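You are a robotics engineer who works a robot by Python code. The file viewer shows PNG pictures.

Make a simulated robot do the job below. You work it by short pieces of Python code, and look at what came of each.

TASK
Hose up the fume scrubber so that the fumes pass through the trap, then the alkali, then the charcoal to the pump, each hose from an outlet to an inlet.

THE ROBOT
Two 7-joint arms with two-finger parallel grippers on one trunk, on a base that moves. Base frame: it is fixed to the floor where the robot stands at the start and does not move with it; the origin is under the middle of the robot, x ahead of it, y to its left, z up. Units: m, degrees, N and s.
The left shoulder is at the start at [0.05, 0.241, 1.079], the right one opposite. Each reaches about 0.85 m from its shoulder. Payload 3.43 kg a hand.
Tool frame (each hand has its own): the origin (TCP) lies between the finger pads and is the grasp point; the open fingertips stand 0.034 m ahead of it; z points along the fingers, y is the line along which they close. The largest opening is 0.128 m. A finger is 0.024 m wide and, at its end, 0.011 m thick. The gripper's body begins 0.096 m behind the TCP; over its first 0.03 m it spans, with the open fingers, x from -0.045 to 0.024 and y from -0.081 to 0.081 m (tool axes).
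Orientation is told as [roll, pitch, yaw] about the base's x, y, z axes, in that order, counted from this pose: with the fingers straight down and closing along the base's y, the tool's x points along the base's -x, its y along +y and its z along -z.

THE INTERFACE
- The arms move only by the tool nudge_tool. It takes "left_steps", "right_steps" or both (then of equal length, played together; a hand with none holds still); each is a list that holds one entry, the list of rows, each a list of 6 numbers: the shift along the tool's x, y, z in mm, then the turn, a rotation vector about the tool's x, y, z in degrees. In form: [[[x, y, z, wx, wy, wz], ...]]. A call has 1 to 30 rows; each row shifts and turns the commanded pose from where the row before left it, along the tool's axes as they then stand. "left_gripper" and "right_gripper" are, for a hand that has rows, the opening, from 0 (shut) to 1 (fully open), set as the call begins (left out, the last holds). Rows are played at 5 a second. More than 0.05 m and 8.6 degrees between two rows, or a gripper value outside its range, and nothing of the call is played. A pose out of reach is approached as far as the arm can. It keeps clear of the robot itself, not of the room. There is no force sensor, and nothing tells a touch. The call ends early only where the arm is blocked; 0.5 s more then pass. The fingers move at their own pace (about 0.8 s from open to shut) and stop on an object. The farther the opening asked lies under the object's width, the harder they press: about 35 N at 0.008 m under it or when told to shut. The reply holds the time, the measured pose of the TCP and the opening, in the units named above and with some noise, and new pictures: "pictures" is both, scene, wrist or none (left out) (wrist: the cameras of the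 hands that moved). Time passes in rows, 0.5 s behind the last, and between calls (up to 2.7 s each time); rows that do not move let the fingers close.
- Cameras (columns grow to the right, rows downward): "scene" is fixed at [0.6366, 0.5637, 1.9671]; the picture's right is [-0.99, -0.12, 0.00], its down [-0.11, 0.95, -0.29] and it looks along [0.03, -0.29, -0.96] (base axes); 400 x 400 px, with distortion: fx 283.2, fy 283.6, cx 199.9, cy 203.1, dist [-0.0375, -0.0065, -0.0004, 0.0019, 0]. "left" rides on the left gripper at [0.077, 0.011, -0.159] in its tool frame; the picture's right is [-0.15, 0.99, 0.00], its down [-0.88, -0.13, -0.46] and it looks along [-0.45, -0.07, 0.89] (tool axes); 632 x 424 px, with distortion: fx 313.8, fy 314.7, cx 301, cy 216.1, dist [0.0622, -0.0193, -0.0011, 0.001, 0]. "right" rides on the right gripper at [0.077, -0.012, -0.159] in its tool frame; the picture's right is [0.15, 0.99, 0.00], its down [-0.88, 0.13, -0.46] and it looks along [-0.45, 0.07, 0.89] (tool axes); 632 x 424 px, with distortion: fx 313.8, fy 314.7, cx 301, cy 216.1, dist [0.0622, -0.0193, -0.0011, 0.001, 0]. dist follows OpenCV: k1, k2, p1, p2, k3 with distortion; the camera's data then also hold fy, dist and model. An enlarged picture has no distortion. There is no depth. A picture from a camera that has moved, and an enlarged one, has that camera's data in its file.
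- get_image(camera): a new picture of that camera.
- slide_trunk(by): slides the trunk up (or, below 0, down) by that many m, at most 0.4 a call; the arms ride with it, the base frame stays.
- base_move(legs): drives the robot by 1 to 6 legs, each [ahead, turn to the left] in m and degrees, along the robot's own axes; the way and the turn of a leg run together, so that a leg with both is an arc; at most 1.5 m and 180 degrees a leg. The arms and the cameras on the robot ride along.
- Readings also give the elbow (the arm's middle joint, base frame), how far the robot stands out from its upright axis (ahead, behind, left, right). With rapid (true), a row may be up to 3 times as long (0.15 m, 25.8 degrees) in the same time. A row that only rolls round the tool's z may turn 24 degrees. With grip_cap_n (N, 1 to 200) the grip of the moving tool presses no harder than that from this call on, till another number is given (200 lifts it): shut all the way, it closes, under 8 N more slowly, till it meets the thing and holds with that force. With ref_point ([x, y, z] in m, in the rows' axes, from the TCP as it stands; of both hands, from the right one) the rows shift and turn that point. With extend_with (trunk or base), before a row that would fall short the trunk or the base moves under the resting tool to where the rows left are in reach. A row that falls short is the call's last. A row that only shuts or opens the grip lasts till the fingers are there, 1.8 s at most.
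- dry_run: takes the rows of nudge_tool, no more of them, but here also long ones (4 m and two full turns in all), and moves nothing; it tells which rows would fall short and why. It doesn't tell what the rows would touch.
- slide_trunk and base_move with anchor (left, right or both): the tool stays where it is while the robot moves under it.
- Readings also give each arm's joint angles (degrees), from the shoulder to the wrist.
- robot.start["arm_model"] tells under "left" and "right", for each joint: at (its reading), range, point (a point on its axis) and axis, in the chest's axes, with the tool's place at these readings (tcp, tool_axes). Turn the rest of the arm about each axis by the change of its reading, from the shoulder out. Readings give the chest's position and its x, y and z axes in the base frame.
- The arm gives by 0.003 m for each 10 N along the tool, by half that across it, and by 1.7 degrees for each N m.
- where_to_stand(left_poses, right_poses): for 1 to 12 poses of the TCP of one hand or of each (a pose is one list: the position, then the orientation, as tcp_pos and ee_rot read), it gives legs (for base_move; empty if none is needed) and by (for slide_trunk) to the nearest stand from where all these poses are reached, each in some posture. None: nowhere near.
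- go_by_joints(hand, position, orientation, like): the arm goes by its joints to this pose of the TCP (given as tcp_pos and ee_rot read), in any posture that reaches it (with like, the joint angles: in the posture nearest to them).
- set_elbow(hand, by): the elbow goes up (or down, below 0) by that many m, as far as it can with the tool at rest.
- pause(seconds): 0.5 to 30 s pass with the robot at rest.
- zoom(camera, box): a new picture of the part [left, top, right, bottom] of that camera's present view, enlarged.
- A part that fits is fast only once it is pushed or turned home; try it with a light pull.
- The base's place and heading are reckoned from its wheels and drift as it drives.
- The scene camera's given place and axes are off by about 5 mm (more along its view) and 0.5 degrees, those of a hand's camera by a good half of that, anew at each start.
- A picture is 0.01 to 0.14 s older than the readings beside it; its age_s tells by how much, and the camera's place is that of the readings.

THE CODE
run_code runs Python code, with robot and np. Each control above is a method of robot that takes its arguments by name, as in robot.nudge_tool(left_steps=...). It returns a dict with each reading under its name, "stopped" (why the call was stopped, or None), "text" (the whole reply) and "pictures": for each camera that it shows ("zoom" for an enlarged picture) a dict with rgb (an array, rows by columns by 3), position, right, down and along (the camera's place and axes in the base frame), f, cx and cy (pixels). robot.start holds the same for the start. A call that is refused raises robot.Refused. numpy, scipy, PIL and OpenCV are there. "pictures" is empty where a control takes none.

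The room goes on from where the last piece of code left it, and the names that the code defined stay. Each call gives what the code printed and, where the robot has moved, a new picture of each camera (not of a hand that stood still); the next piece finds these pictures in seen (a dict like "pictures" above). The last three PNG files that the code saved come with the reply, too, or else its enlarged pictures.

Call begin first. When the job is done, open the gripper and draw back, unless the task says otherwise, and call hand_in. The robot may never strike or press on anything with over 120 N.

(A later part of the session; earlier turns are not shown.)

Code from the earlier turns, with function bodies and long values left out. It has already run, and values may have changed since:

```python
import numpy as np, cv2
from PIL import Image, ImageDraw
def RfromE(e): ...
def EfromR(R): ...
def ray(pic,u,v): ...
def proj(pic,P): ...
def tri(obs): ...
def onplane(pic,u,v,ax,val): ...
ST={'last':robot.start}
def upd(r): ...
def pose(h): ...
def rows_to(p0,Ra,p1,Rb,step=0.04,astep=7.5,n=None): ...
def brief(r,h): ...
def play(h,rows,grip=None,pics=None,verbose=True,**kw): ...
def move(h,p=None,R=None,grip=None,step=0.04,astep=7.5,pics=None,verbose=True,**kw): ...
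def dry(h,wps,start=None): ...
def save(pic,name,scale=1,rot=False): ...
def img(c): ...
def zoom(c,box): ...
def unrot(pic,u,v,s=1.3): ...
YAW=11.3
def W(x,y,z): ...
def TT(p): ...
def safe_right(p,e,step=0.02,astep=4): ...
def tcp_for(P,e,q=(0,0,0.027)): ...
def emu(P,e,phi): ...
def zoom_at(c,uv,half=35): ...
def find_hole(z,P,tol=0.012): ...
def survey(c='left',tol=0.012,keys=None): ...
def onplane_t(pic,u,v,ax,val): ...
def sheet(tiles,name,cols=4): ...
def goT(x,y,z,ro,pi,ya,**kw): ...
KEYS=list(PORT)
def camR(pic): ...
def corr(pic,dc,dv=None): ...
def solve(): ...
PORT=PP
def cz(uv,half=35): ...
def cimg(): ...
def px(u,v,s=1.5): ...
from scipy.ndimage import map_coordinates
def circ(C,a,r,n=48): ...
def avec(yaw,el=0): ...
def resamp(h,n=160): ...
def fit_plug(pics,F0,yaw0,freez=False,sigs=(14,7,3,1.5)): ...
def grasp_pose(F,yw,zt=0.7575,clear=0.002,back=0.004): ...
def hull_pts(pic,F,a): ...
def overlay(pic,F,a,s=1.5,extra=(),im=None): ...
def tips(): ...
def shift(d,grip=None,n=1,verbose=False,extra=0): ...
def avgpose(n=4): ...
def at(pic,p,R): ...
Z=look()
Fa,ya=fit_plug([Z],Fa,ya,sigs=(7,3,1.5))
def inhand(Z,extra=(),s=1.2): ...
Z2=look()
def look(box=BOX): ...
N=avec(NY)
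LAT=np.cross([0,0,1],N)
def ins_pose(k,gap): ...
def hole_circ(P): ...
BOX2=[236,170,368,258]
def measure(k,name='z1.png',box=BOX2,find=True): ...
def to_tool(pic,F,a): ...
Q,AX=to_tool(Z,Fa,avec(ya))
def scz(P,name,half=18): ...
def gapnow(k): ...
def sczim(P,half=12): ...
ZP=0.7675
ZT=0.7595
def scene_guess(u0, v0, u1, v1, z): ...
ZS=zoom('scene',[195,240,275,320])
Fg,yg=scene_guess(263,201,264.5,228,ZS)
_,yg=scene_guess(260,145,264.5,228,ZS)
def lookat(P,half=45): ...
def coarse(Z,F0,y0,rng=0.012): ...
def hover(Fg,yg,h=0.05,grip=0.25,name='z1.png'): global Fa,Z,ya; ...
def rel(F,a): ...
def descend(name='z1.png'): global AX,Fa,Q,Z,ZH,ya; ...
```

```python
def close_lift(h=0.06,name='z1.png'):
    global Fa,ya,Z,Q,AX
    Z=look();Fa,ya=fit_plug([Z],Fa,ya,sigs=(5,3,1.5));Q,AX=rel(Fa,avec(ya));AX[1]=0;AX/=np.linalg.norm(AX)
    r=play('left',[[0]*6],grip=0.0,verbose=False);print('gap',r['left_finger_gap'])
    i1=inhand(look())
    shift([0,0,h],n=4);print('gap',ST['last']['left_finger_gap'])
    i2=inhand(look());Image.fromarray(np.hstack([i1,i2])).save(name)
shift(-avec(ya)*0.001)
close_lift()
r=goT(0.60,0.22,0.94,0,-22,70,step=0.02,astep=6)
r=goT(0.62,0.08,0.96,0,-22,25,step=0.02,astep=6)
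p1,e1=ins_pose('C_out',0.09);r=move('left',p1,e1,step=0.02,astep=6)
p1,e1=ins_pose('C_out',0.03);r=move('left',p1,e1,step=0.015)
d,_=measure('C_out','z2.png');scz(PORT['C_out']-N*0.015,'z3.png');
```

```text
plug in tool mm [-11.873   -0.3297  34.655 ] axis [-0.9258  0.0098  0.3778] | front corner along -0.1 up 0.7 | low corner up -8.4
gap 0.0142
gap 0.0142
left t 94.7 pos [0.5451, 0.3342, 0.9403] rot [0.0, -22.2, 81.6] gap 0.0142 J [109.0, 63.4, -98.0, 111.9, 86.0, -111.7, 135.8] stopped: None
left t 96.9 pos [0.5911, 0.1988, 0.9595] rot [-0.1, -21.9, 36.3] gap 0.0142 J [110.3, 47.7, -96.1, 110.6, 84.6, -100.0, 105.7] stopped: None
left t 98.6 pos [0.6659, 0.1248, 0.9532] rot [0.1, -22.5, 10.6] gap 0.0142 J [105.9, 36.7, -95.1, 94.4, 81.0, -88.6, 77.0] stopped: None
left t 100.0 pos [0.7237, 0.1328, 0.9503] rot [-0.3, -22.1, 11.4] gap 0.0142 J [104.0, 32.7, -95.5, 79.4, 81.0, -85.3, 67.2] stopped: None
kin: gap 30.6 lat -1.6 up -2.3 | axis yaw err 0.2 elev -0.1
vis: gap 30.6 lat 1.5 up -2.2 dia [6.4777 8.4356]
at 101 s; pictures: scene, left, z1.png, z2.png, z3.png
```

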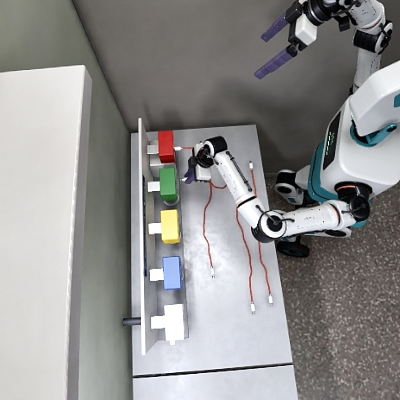

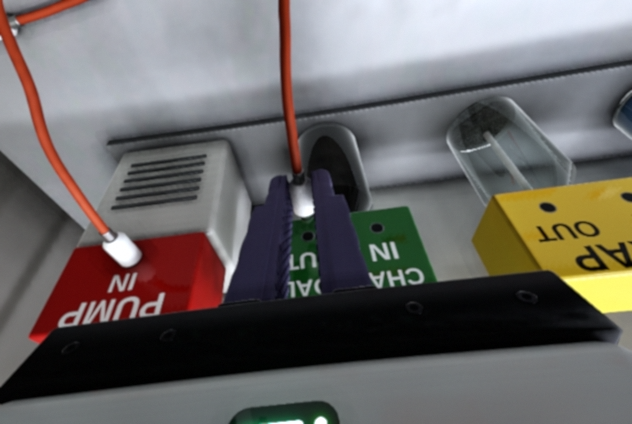

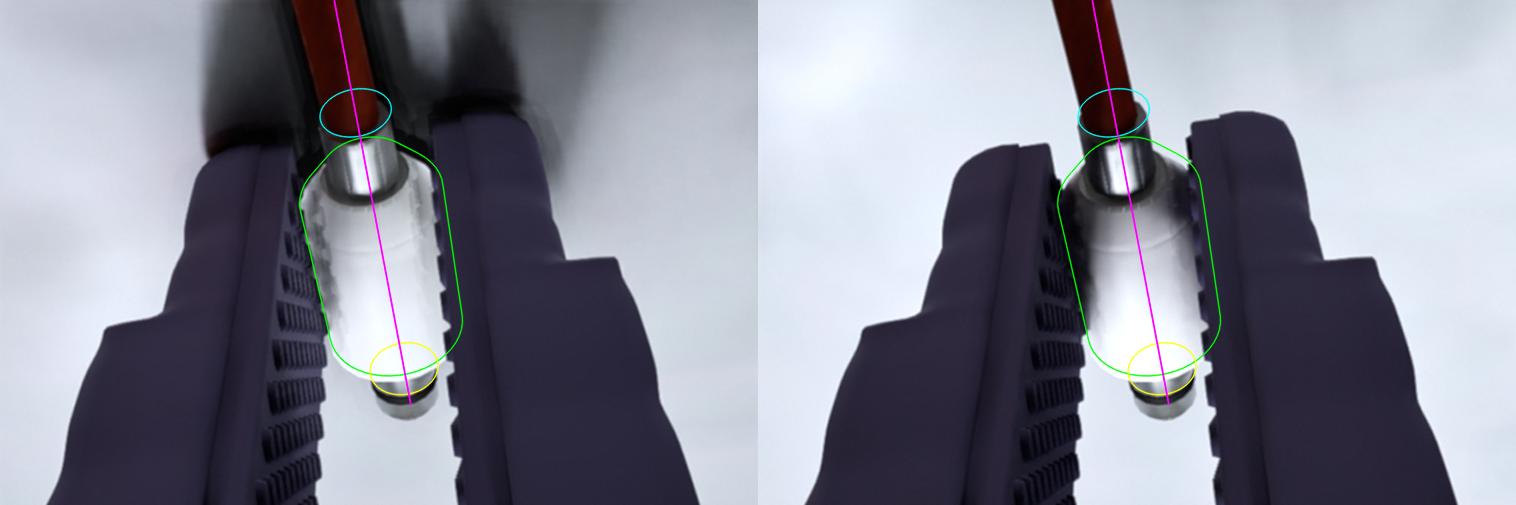

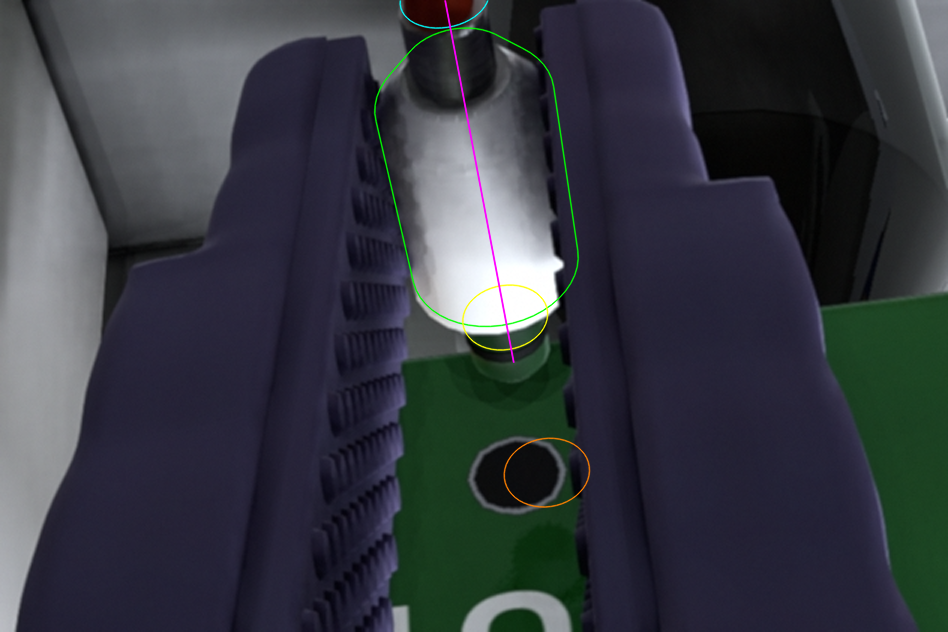

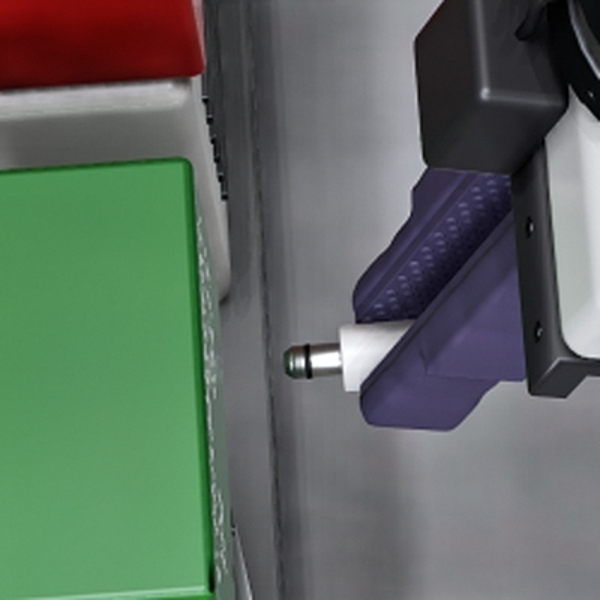

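```python
ZN=look()
def crop(pic,u0=230,u1=400,v0=70,v1=370,s=3):
    im=cv2.resize(pic['rgb'][v0:v1,u0:u1],None,fx=s,fy=s,interpolation=cv2.INTER_CUBIC)
    im=(255*(im/255.)**0.7).astype(np.uint8)
    for v in range(v0,v1,10):
        y=int((v-v0+0.5)*s);cv2.line(im,(0,y),(25 if v%50==0 else 10,y),(0,255,255),1)
        if v%50==0: cv2.putText(im,str(v),(28,y+4),0,0.45,(0,255,255),1)
    return im
Image.fromarray(np.hstack([crop(Z2),crop(Z),crop(ZN)])).save('z1.png')
z=zoom_at('scene',proj(img('scene'),PORT['C_out']-N*0.025)[0],9);save(z,'z2.png',2);ZS=z
```

```text
at 101 s; pictures: scene, z1.png, z2.png
```

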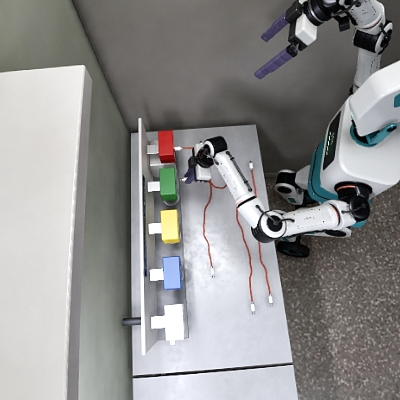

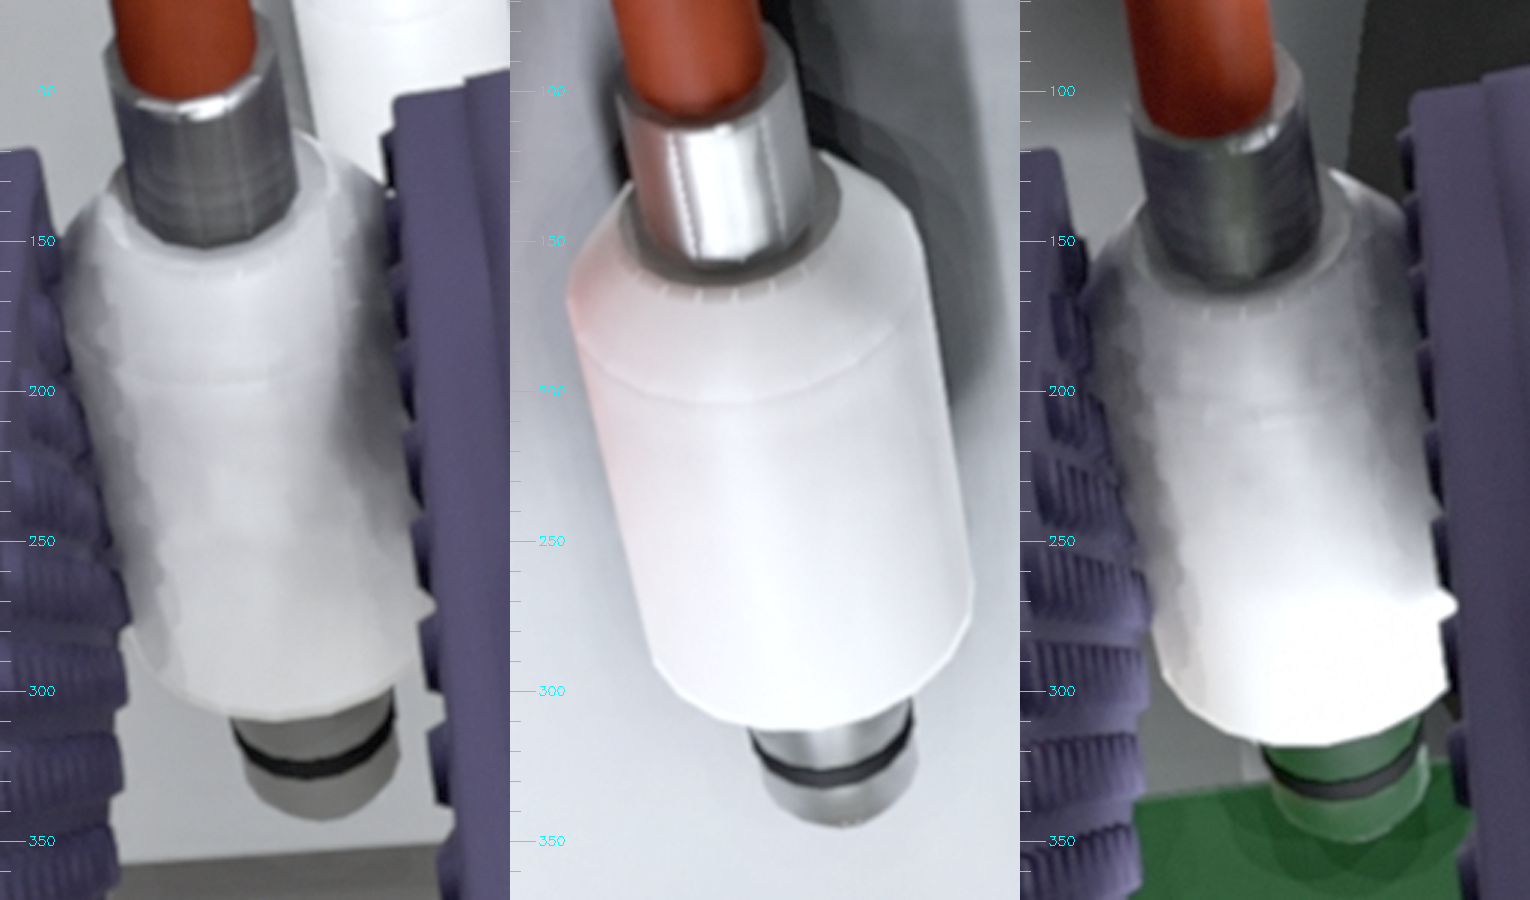

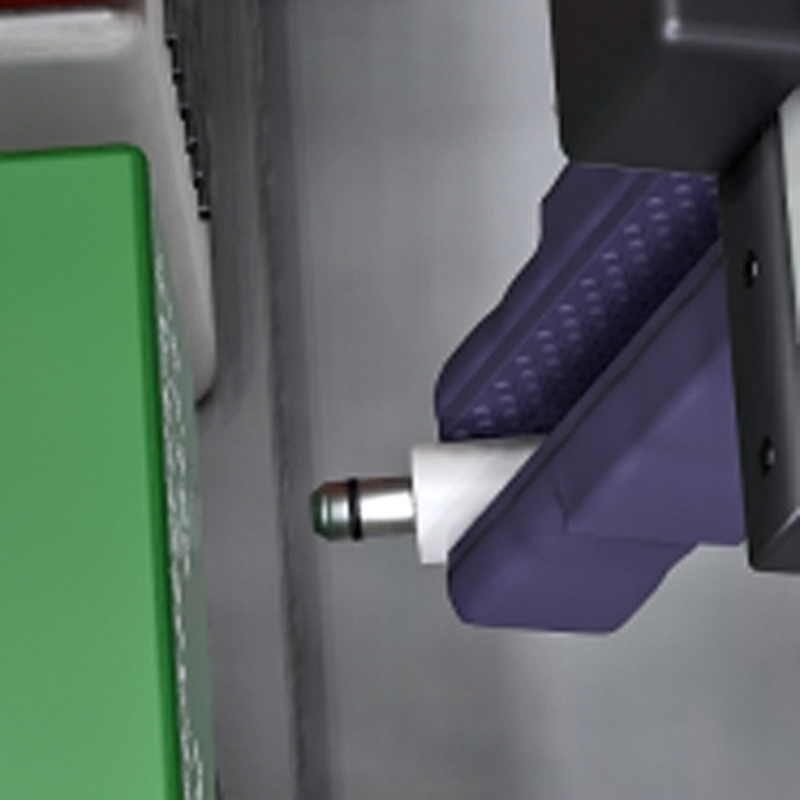

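```python
def oring(Z):
    # shift (tool frame) that puts the model's O-ring on the seen one
    p,R=pose('left');F=p+R@Q;a=R@AX
    g=cv2.GaussianBlur(Z['rgb'].astype(np.float32).mean(2),(0,0),0.8)
    def arc(s_):
        C=circ(F+a*s_,a,0.0042,48);uv=proj(Z,C);c=uv.mean(0);dn=proj(Z,F+a*0.02)[0]-proj(Z,F)[0];dn/=np.linalg.norm(dn)
        w=(uv-c)@dn;return uv[w>0.35*w.max()],dn
    uv,dn=arc(0.0088);best=None
    for du in np.arange(-10,10.1,0.5):
        for dv in np.arange(-18,18.1,0.5):
            q=uv+[du,dv];f=lambda k:map_coordinates(g,(q+dn*k)[:,::-1].T,order=1,mode='nearest')
            v=np.mean(np.log(np.minimum(f(5),f(-5))+5)-np.log(f(0)+5))
            if best is None or v>best[0]: best=(v,du,dv)
    dist=(F-Z['position'])@Z['along'];sh=(best[1]*Z['right']+best[2]*Z['down'])*dist/Z['f']
    print('oring',best,R.T@sh*1000);return R.T@sh
dq=oring(ZN);dq[1]=0;Q=Q+dq
d,_=measure('C_out',None)
shift(-d-N*0.025,n=3)
d,_=measure('C_out')
```

```text
oring (np.float32(0.5828315), np.float64(-1.0), np.float64(0.0)) [ 0.021  -0.1417  0.0001]
kin: gap 30.6 lat -1.7 up -2.3 | axis yaw err 0.2 elev -0.1
vis: gap 30.6 lat 1.5 up -2.2 dia [6.4845 8.4573]
kin: gap 27.9 lat -3.6 up 1.2 | axis yaw err 0.2 elev -0.1
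vis: gap 27.9 lat -0.5 up 2.3 dia [6.421  9.1272]
at 103 s; pictures: scene, left, z1.png
```

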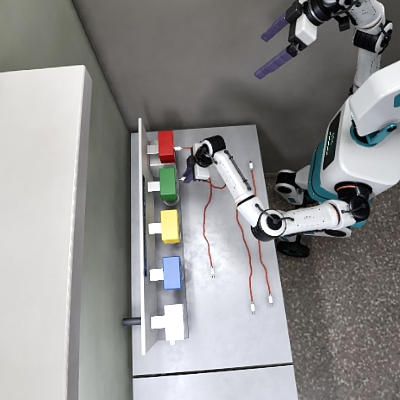

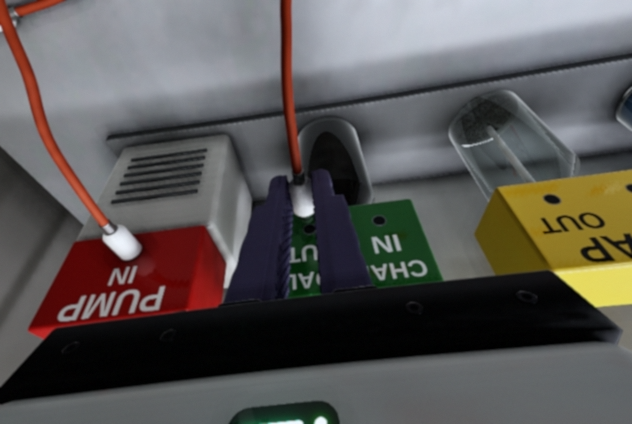

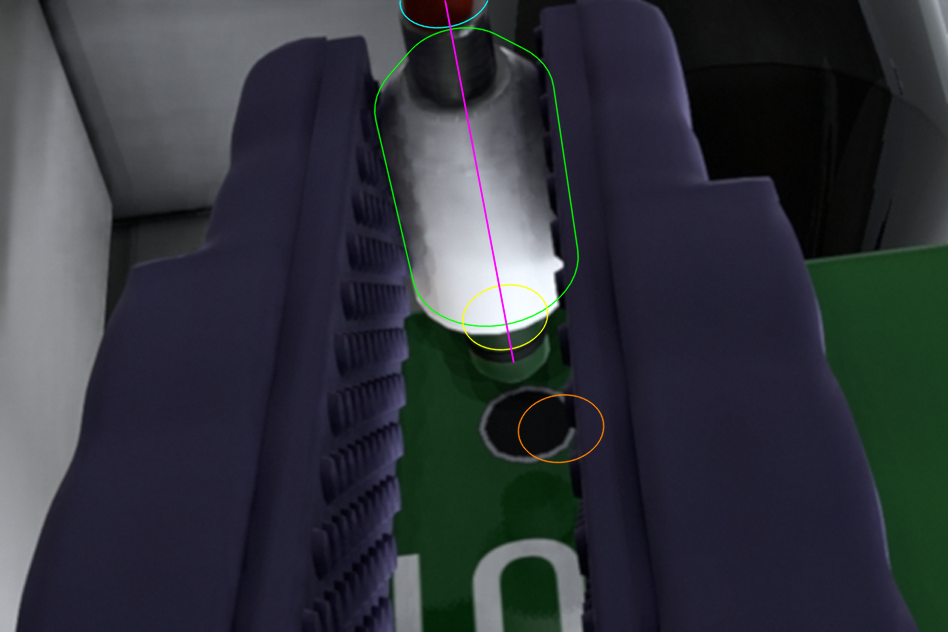

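```python
def ring(Z,P,rng=0.006):
    g=np.log(cv2.GaussianBlur(Z['rgb'].astype(np.float32).max(2),(0,0),0.7)+8)
    gm=np.log(cv2.GaussianBlur(Z['rgb'].astype(np.float32).min(2),(0,0),0.7)+8)
    c=proj(Z,P)[0];s_=Z['f']/((P-Z['position'])@Z['along'])
    ri=proj(Z,circ(P,N,0.0039,60));rr_=proj(Z,circ(P,N,0.00470,60));r0=proj(Z,circ(P,N,0.002,60))
    def sc(d):
        f=lambda G,q:map_coordinates(G,(q+d)[:,::-1].T,order=1,mode='nearest')
        return np.mean(np.clip(f(gm,rr_)-f(gm,ri),-0.5,1.2))+0.5*np.mean(np.clip(f(g,rr_)-np.maximum(f(g,r0),f(g,ri)),-0.5,1.2))
    R_=rng*s_;best=max(((sc(np.array([a,b])),a,b) for a in np.arange(-R_,R_,2) for b in np.arange(-R_,R_,2)))
    best=max(((sc(np.array([a,b])),a,b) for a in best[1]+np.arange(-2,2.1,0.25) for b in best[2]+np.arange(-2,2.1,0.25)))
    return c+best[1:],best[0]
DONE={'P_in'}
def measure2(k,name='z1.png'):
    Z=look(BOX2);p,R=pose('left');F=p+R@Q;a=R@AX
    d=F-PORT[k];print('kin: gap %.1f lat %.1f up %.1f | yaw err %.1f elev %.1f'%(-d@N*1000,d@LAT*1000,d[2]*1000,np.degrees(np.arcsin(a@LAT)),np.degrees(np.arcsin(a[2]))))
    uv,q=ring(Z,PORT[k]);o,d1=ray(Z,*uv);lam=[(((PORT[k]-o)@N)/(d1@N),1/0.0015**2)];txt=['kin %.1f'%(lam[0][0]*1000)]
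    b=at(img('left'),p,R)
    for j in KEYS:
        if j==k or j in DONE or np.linalg.norm(PORT[j]-PORT[k])>0.23: continue
        u,v=proj(b,PORT[j])[0]
        if not(12<u<620 and 12<v<272): continue
        zj=at(zoom_at('left',(u,v)),p,R);uj,qj=ring(zj,PORT[j])
        if qj<0.6: continue
        _,d2=ray(zj,*uj);l,res,_,_=np.linalg.lstsq(np.stack([-d1,d2],1),PORT[j]-PORT[k],rcond=None)
        txt.append('%s %.1f (q %.2f)'%(j,l[0]*1000,qj));lam.append((l[0],1/0.0009**2))
    L=sum(l*w for l,w in lam)/sum(w for l,w in lam);H=o+d1*L;d=F-H
    print('range',txt,'q %.2f'%q);print('vis: gap %.1f lat %.1f up %.1f'%(-d@N*1000,d@LAT*1000,d[2]*1000))
    im=overlay(Z,F,a,1.5,[circ(H,N,0.0047)])
    if name: Image.fromarray(im).save(name)
    return d
Q=Q+np.array([-0.0006,0,-0.0003])
d=measure2('C_out')
def scz(P,name,half=12):
    sc=img('scene');z=zoom_at('scene',proj(sc,P)[0],half);save(z,name,1.5);print('scene mm/px',((P-z['position'])@z['along'])/z['f']/1.5*1000);return z
scz(PORT['C_out']-N*0.015,'z2.png');
```

```text
kin: gap 27.4 lat -3.5 up 1.8 | yaw err 0.2 elev -0.1
range ['kin 238.6', 'T_out 236.8 (q 1.78)', 'C_in 236.2 (q 1.80)'] q 1.54
vis: gap 26.0 lat -0.2 up 1.7
scene mm/px 0.1775474030956245
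at 104 s; pictures: scene, z1.png, z2.png
```

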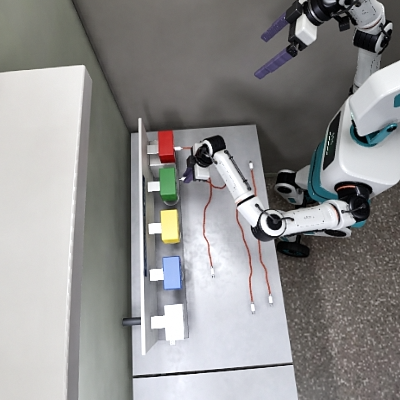

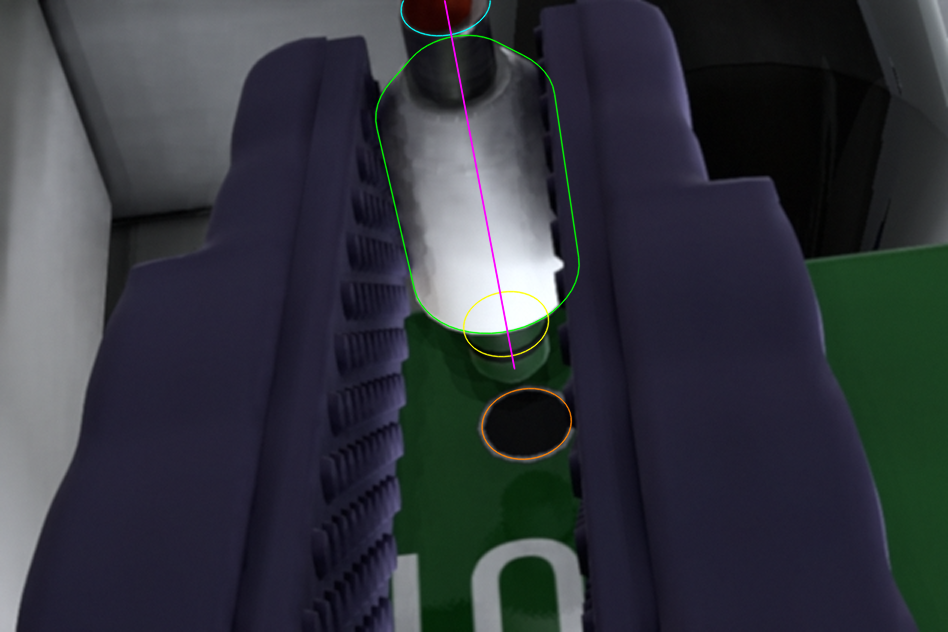

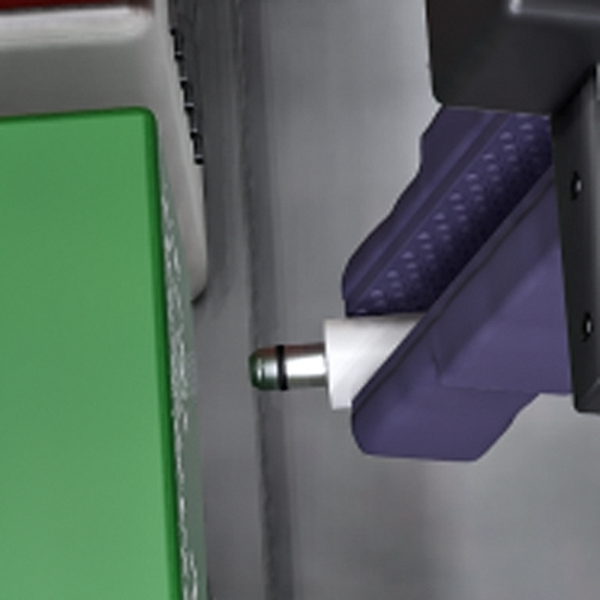

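```python
def axial(mm,n=2):
    v=AX*mm/n;return play('left',[[float(v[0]),float(v[1]),float(v[2]),0,0,0]]*n,verbose=False)
def push(k,steps):
    ims=[]
    for s_ in steps:
        axial(s_,max(2,int(abs(s_)/2)));print(s_,*gapnow(k),ST['last']['left_finger_gap']);ims.append(sczim(PORT[k]-N*0.015))
    return ims
shift([0,0,-0.0011]+LAT*0.0002)
ims=push('C_out',[9,7,5,4,3,2]);sheet(ims,'z1.png',3)
```

```text
9 [16.2961 -1.5351  0.3693] [ -0.3 -22.1  11.4] 0.0142
7 [11.8736 -2.9262  1.784 ] [ -0.3 -21.9  11.4] 0.0142
5 [ 8.5148 -1.6551  1.7416] [ -0.3 -21.8  11.4] 0.0142
4 [ 6.2317 -2.571   1.6717] [ -0.2 -21.4  11.2] 0.0142
3 [ 0.8425 -1.6021  1.0724] [ -0.3 -21.4  11.3] 0.0142
2 [ 0.7738 -1.5054  1.1296] [ -0.2 -21.3  11.2] 0.0142
at 109 s; pictures: scene, left, z1.png
```

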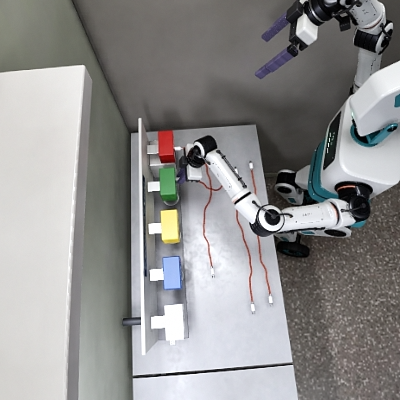

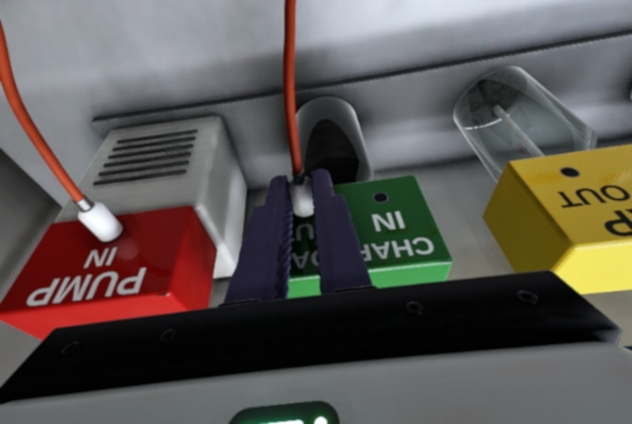

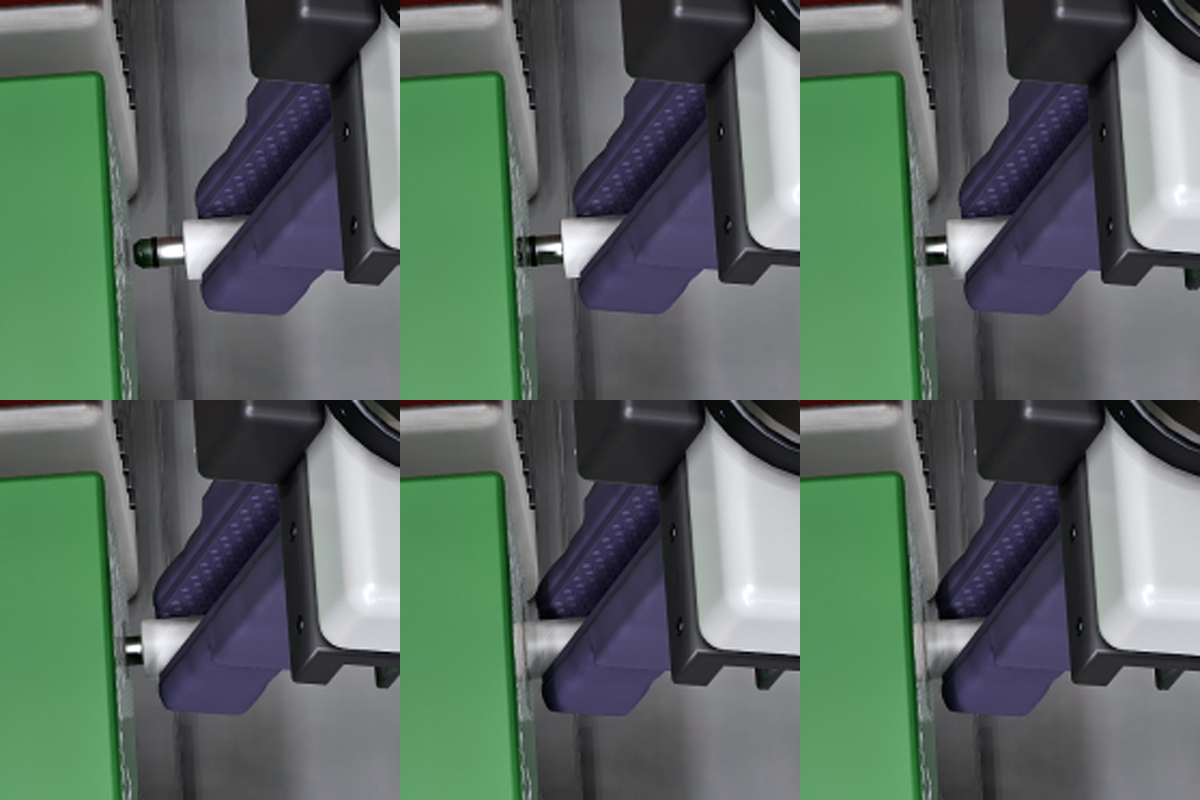

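```python
def pull_release(k,over=5,pull=4.5):
    g0=gapnow(k)[0][0]
    ims=push(k,[-(over+pull)]);g1=gapnow(k)[0][0]
    axial(pull);print(*gapnow(k))
    if g1-g0<2.2:
        play('left',[[0]*6],grip=0.25,verbose=False);print('released',*gapnow(k))
        shift(-N*0.012+[0,0,0.03],n=3)
        shift(-N*0.05+[0,0,0.02],n=3,verbose=True);DONE.add(k)
    else: print('MOVED under pull')
    ims.append(sczim(PORT[k]-N*0.015));sheet(ims,'z1.png',2)
pull_release('C_out')
r=goT(0.62,0.25,1.02,0,-22,40,step=0.03,astep=6)
ZS=zoom('scene',[150,120,290,330]);save(ZS,'z2.png',2)
```

```text
-9.5 [ 1.1135 -2.3107  1.5846] [ -0.4 -22.6  11.3] 0.0142
[ 1.0866 -2.2517  1.7129] [ -0.4 -22.2  11.3]
released [-0.1754 -1.2847 -0.0299] [ -0.4 -22.1  11.3]
left t 113.3 pos [0.6924, 0.1281, 1.0012] rot [-0.4, -22.3, 11.3] gap 0.0316 J [109.4, 33.7, -93.0, 84.1, 84.3, -91.6, 69.7] stopped: None
left t 115.7 pos [0.5587, 0.3653, 1.023] rot [0.2, -21.8, 51.2] gap 0.0316 J [119.8, 70.0, -93.6, 110.9, 85.8, -112.9, 95.9] stopped: None
at 116 s; pictures: scene, left, z1.png, z2.png
```

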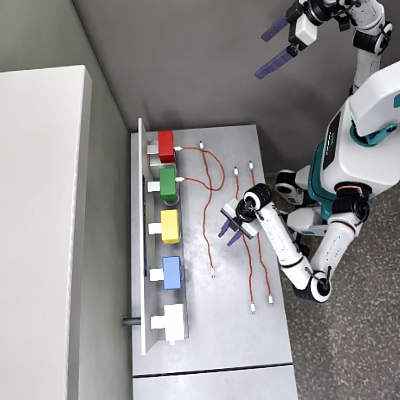

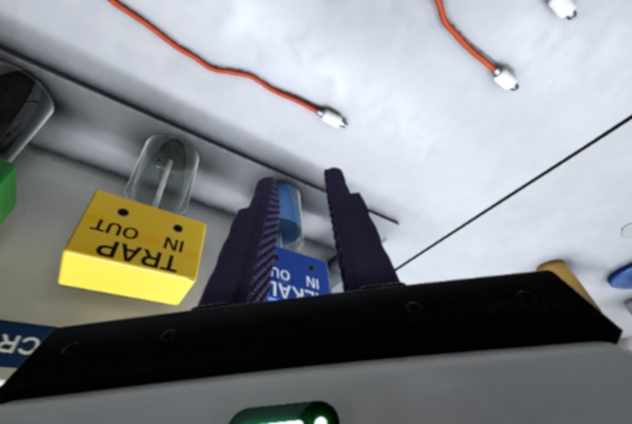

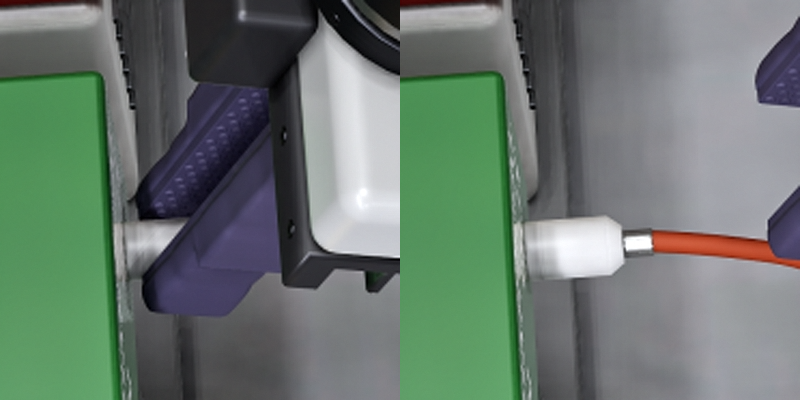

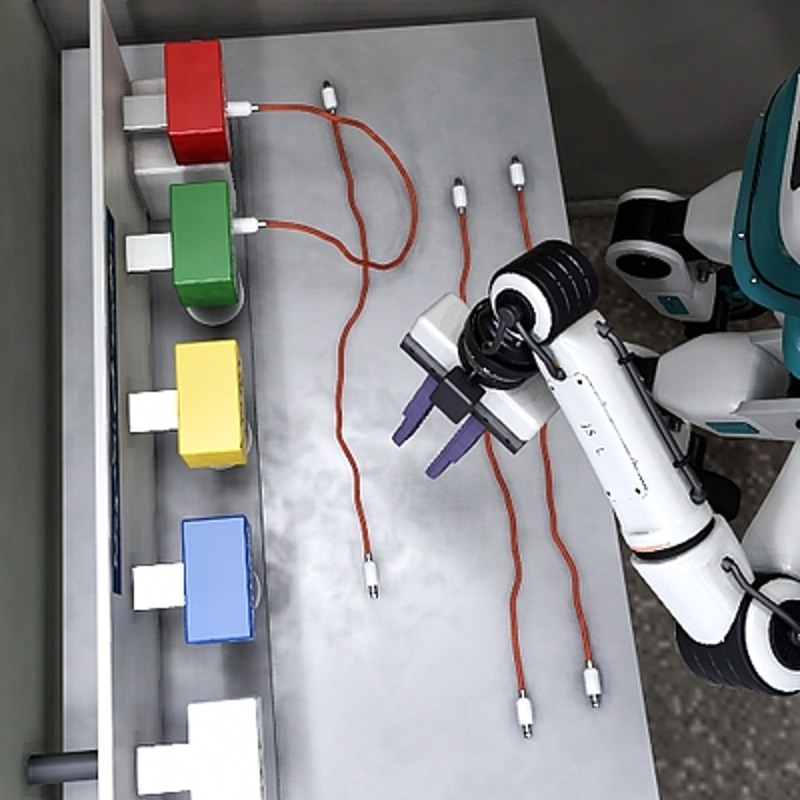

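```python
Fg=onplane(ZS,*px(373,585,2),2,ZP)+W(-0.003,-0.011,0);A_=onplane(ZS,*px(368,555,2),2,ZP);B_=onplane(ZS,*px(375,598,2),2,ZP);yg=np.degrees(np.arctan2(*(B_-A_)[1::-1]));print(TT(Fg),yg-YAW)
pg,eg=grasp_pose(Fg,yg,zt=ZT)
dry('left',[(pg+[0,0,0.05],eg),(pg,eg),(pg+[0,0,0.06],eg),(W(0.63,0.65,0.87),[0,-22,YAW+90]),(W(0.66,0.56,0.94),[0,-22,YAW+30]),ins_pose('F_out',0.08),ins_pose('F_out',-0.008)])
hover(Fg,yg)
```

```text
[0.6735 0.3583 0.7675] 94.09861636629819
every row is in reach
left t 118.1 pos [0.5967, 0.4596, 0.8466] rot [0.0, -22.4, 105.6] gap 0.0316 J [100.6, 66.4, -107.0, 86.4, 78.7, -98.8, 133.8] stopped: None
elbow [0.4393 0.4206 1.0996]
[0.6745 0.3584 0.7675] 92.72703986842312
at 119 s; pictures: scene, left, z1.png
```

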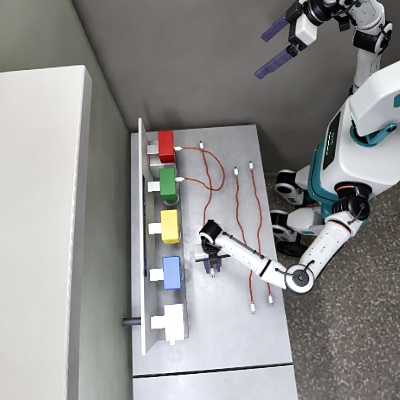

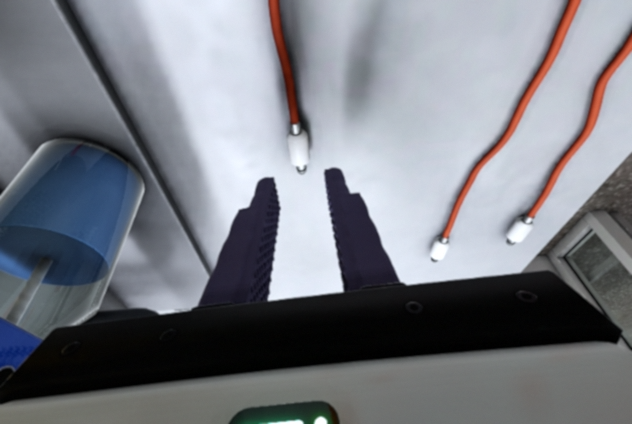

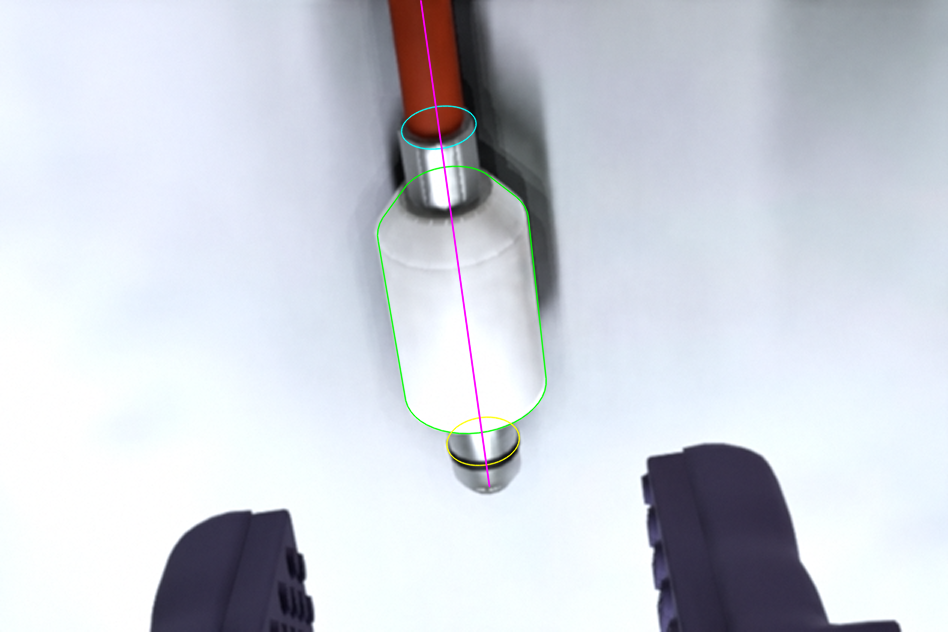

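```python
descend()
```

```text
left t 121.0 pos [0.5976, 0.458, 0.7962] rot [0.1, -22.2, 104.6] gap 0.0315 J [94.4, 65.6, -107.7, 85.5, 77.0, -92.0, 134.7] stopped: None
[0.6738 0.3579 0.7675] 93.29853666568175 want [0.6752 0.3326 0.7958] is [0.6757 0.332  0.7962]
plug in tool mm [-13.159    0.3378  36.3679] axis [-0.9259 -0.      0.3778] | front corner along -2.0 up 1.8 | low corner up -7.3
at 122 s; pictures: scene, left, z1.png
```

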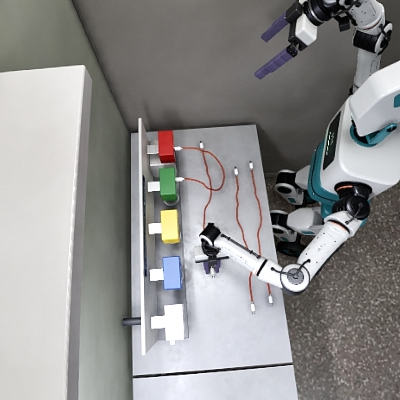

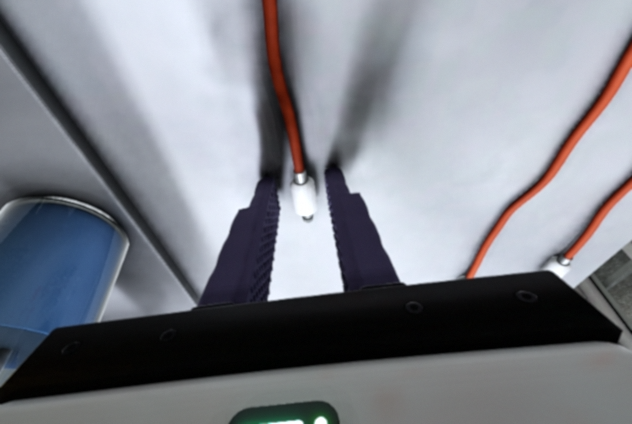

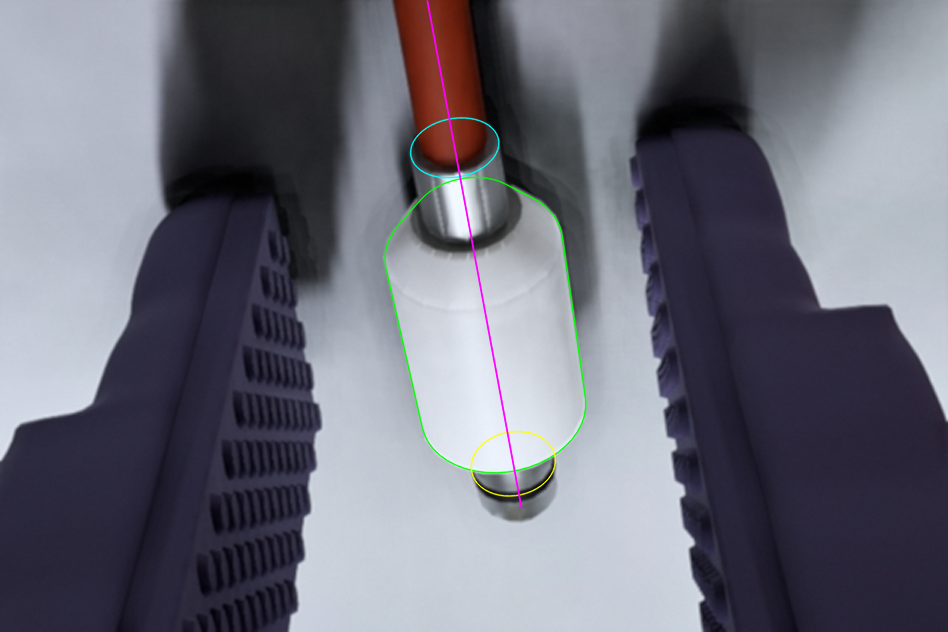

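```python
close_lift(0.05);Q[1]=-0.0003
r=goT(0.65,0.50,0.86,0,-22,92,step=0.012)
save(zoom('scene',[150,120,290,330]),'z2.png',1.5)
r=goT(0.63,0.65,0.87,0,-22,90,step=0.012)
ZS=zoom('scene',[150,120,290,330]);save(ZS,'z3.png',1.5)
```

```text
plug in tool mm [-13.1678   0.3285  36.3715] axis [-0.9259  0.0002  0.3778] | front corner along -2.0 up 1.8 | low corner up -7.3
gap 0.0142
gap 0.0142
left t 128.4 pos [0.539, 0.6165, 0.8615] rot [0.0, -22.3, 103.5] gap 0.0141 J [103.6, 85.4, -104.7, 82.5, 70.1, -96.2, 108.7] stopped: None
left t 131.5 pos [0.4908, 0.7618, 0.8692] rot [0.1, -22.4, 101.0] gap 0.0141 J [101.9, 90.1, -100.0, 60.1, 67.1, -87.9, 80.3] stopped: None
at 132 s; pictures: scene, left, z1.png, z2.png, z3.png
```

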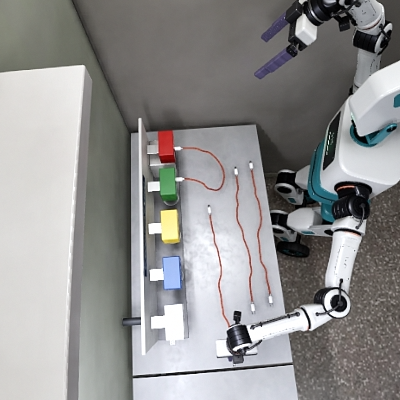

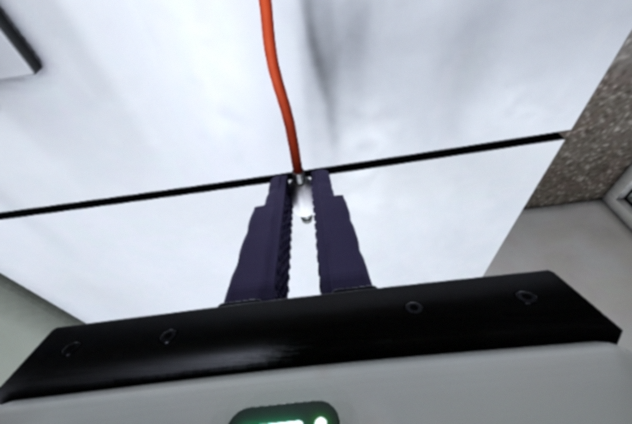

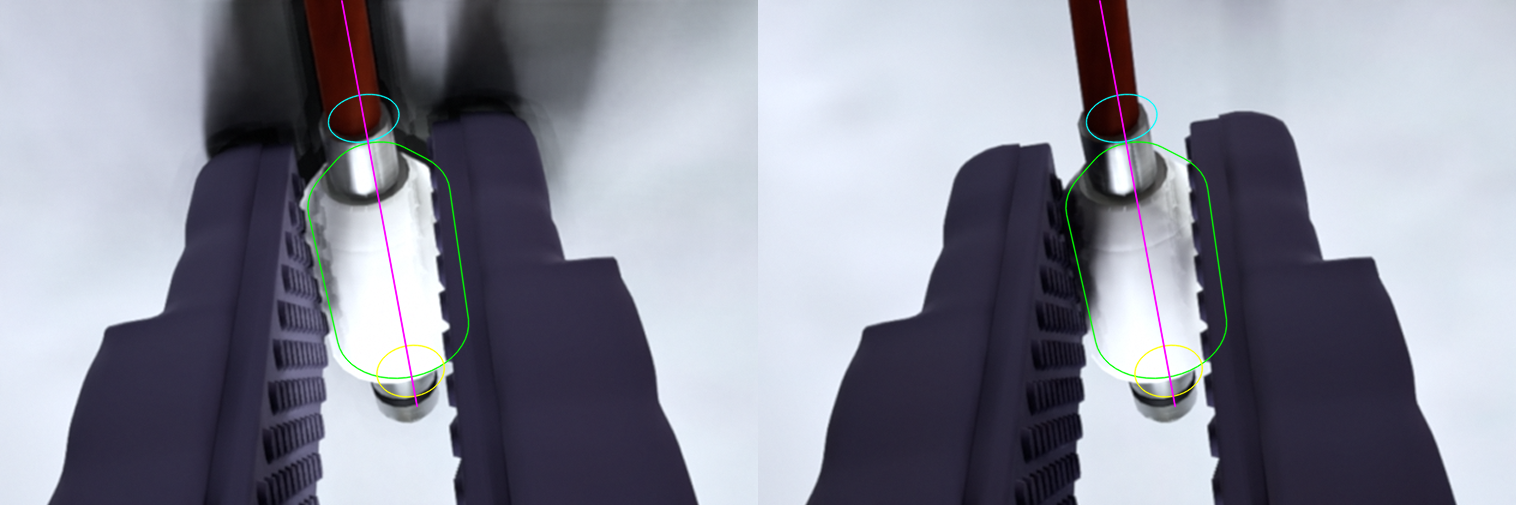

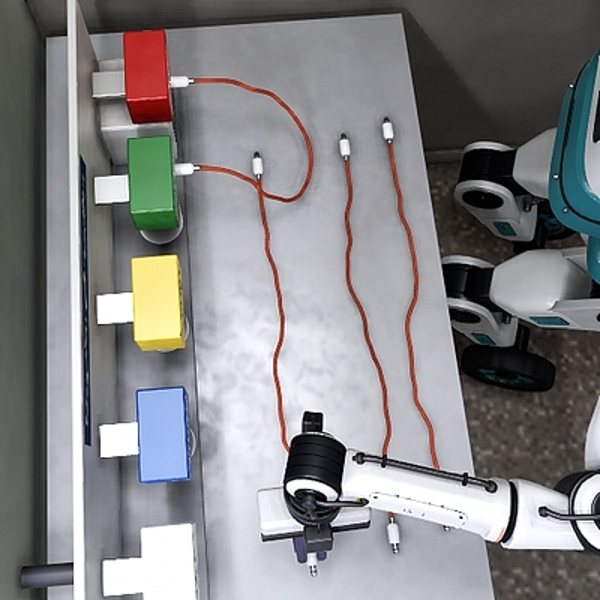

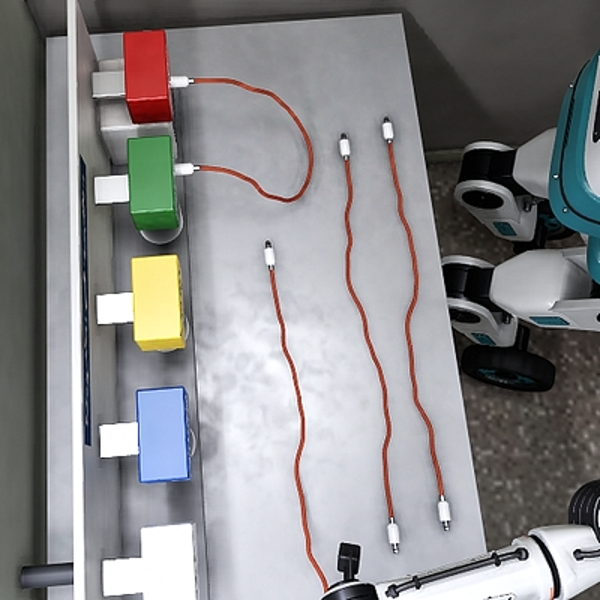

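```python
r=goT(0.66,0.60,0.95,0,-22,50,step=0.02,astep=6)
p1,e1=ins_pose('F_out',0.08);r=move('left',p1,e1,step=0.02,astep=6)
p1,e1=ins_pose('F_out',0.03);r=move('left',p1,e1,step=0.015)
d=measure2('F_out');scz(PORT['F_out']-N*0.015,'z2.png');
```

```text
left t 133.4 pos [0.5304, 0.7173, 0.9488] rot [-0.2, -21.9, 61.5] gap 0.0141 J [107.4, 94.1, -88.0, 72.2, 66.8, -92.6, 44.5] stopped: None
left t 135.8 pos [0.5736, 0.6395, 0.9532] rot [-0.2, -22.2, 11.1] gap 0.0141 J [105.3, 95.1, -85.6, 76.7, 83.8, -86.6, 0.8] stopped: None
left t 137.0 pos [0.6209, 0.65, 0.9541] rot [0.2, -22.1, 11.1] gap 0.0141 J [103.5, 85.2, -85.5, 62.7, 83.6, -84.4, -3.0] stopped: None
kin: gap 30.7 lat 0.4 up 0.5 | yaw err 0.1 elev -0.1
range ['kin 242.1', 'A_in 243.9 (q 1.80)', 'A_out 243.8 (q 1.80)'] q 1.78
vis: gap 31.9 lat 2.8 up 1.6
scene mm/px 0.15315251925901346
at 137 s; pictures: scene, left, z1.png, z2.png
```

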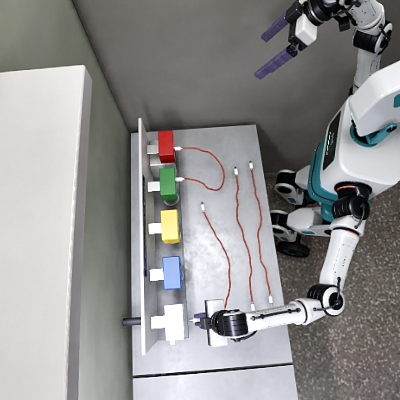

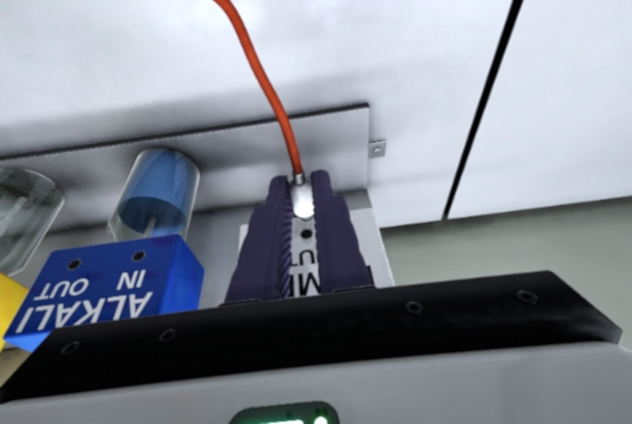

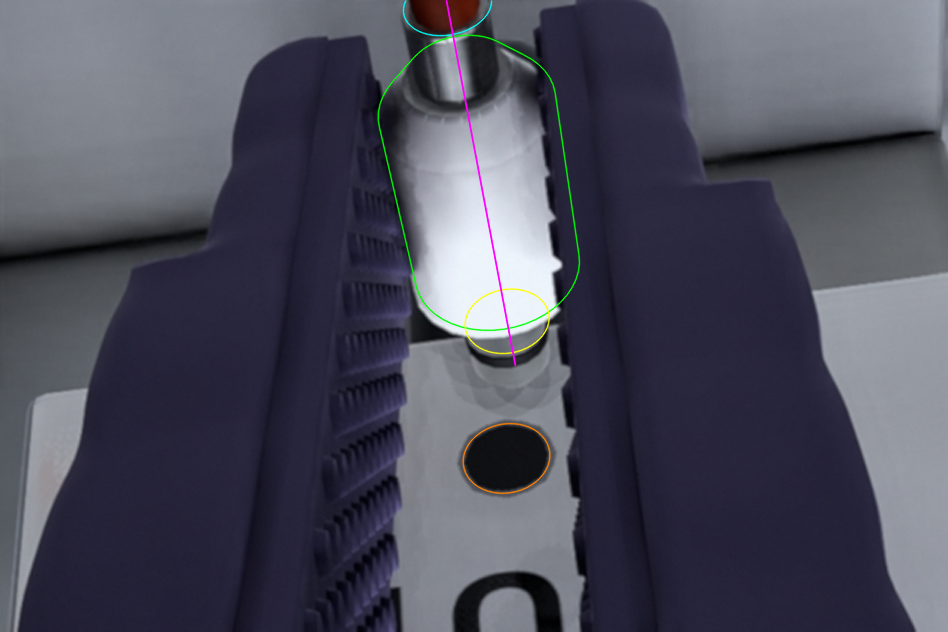

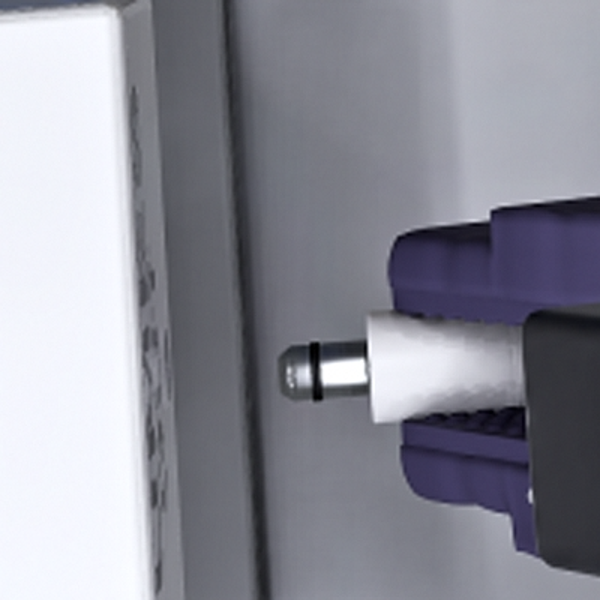

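```python
Q=Q+np.array([-0.0006,-0.0001,-0.0003])
shift(-LAT*0.0027+[0,0,-0.0017]+N*0.004,n=2)
d=measure2('F_out');scz(PORT['F_out']-N*0.015,'z2.png');
```

```text
kin: gap 25.8 lat -1.7 up -0.7 | yaw err 0.1 elev -0.1
range ['kin 237.2', 'A_in 239.7 (q 1.80)', 'A_out 239.5 (q 1.80)'] q 1.74
vis: gap 27.4 lat 0.8 up 0.3
scene mm/px 0.15315251925901346
at 139 s; pictures: scene, left, z1.png, z2.png
```

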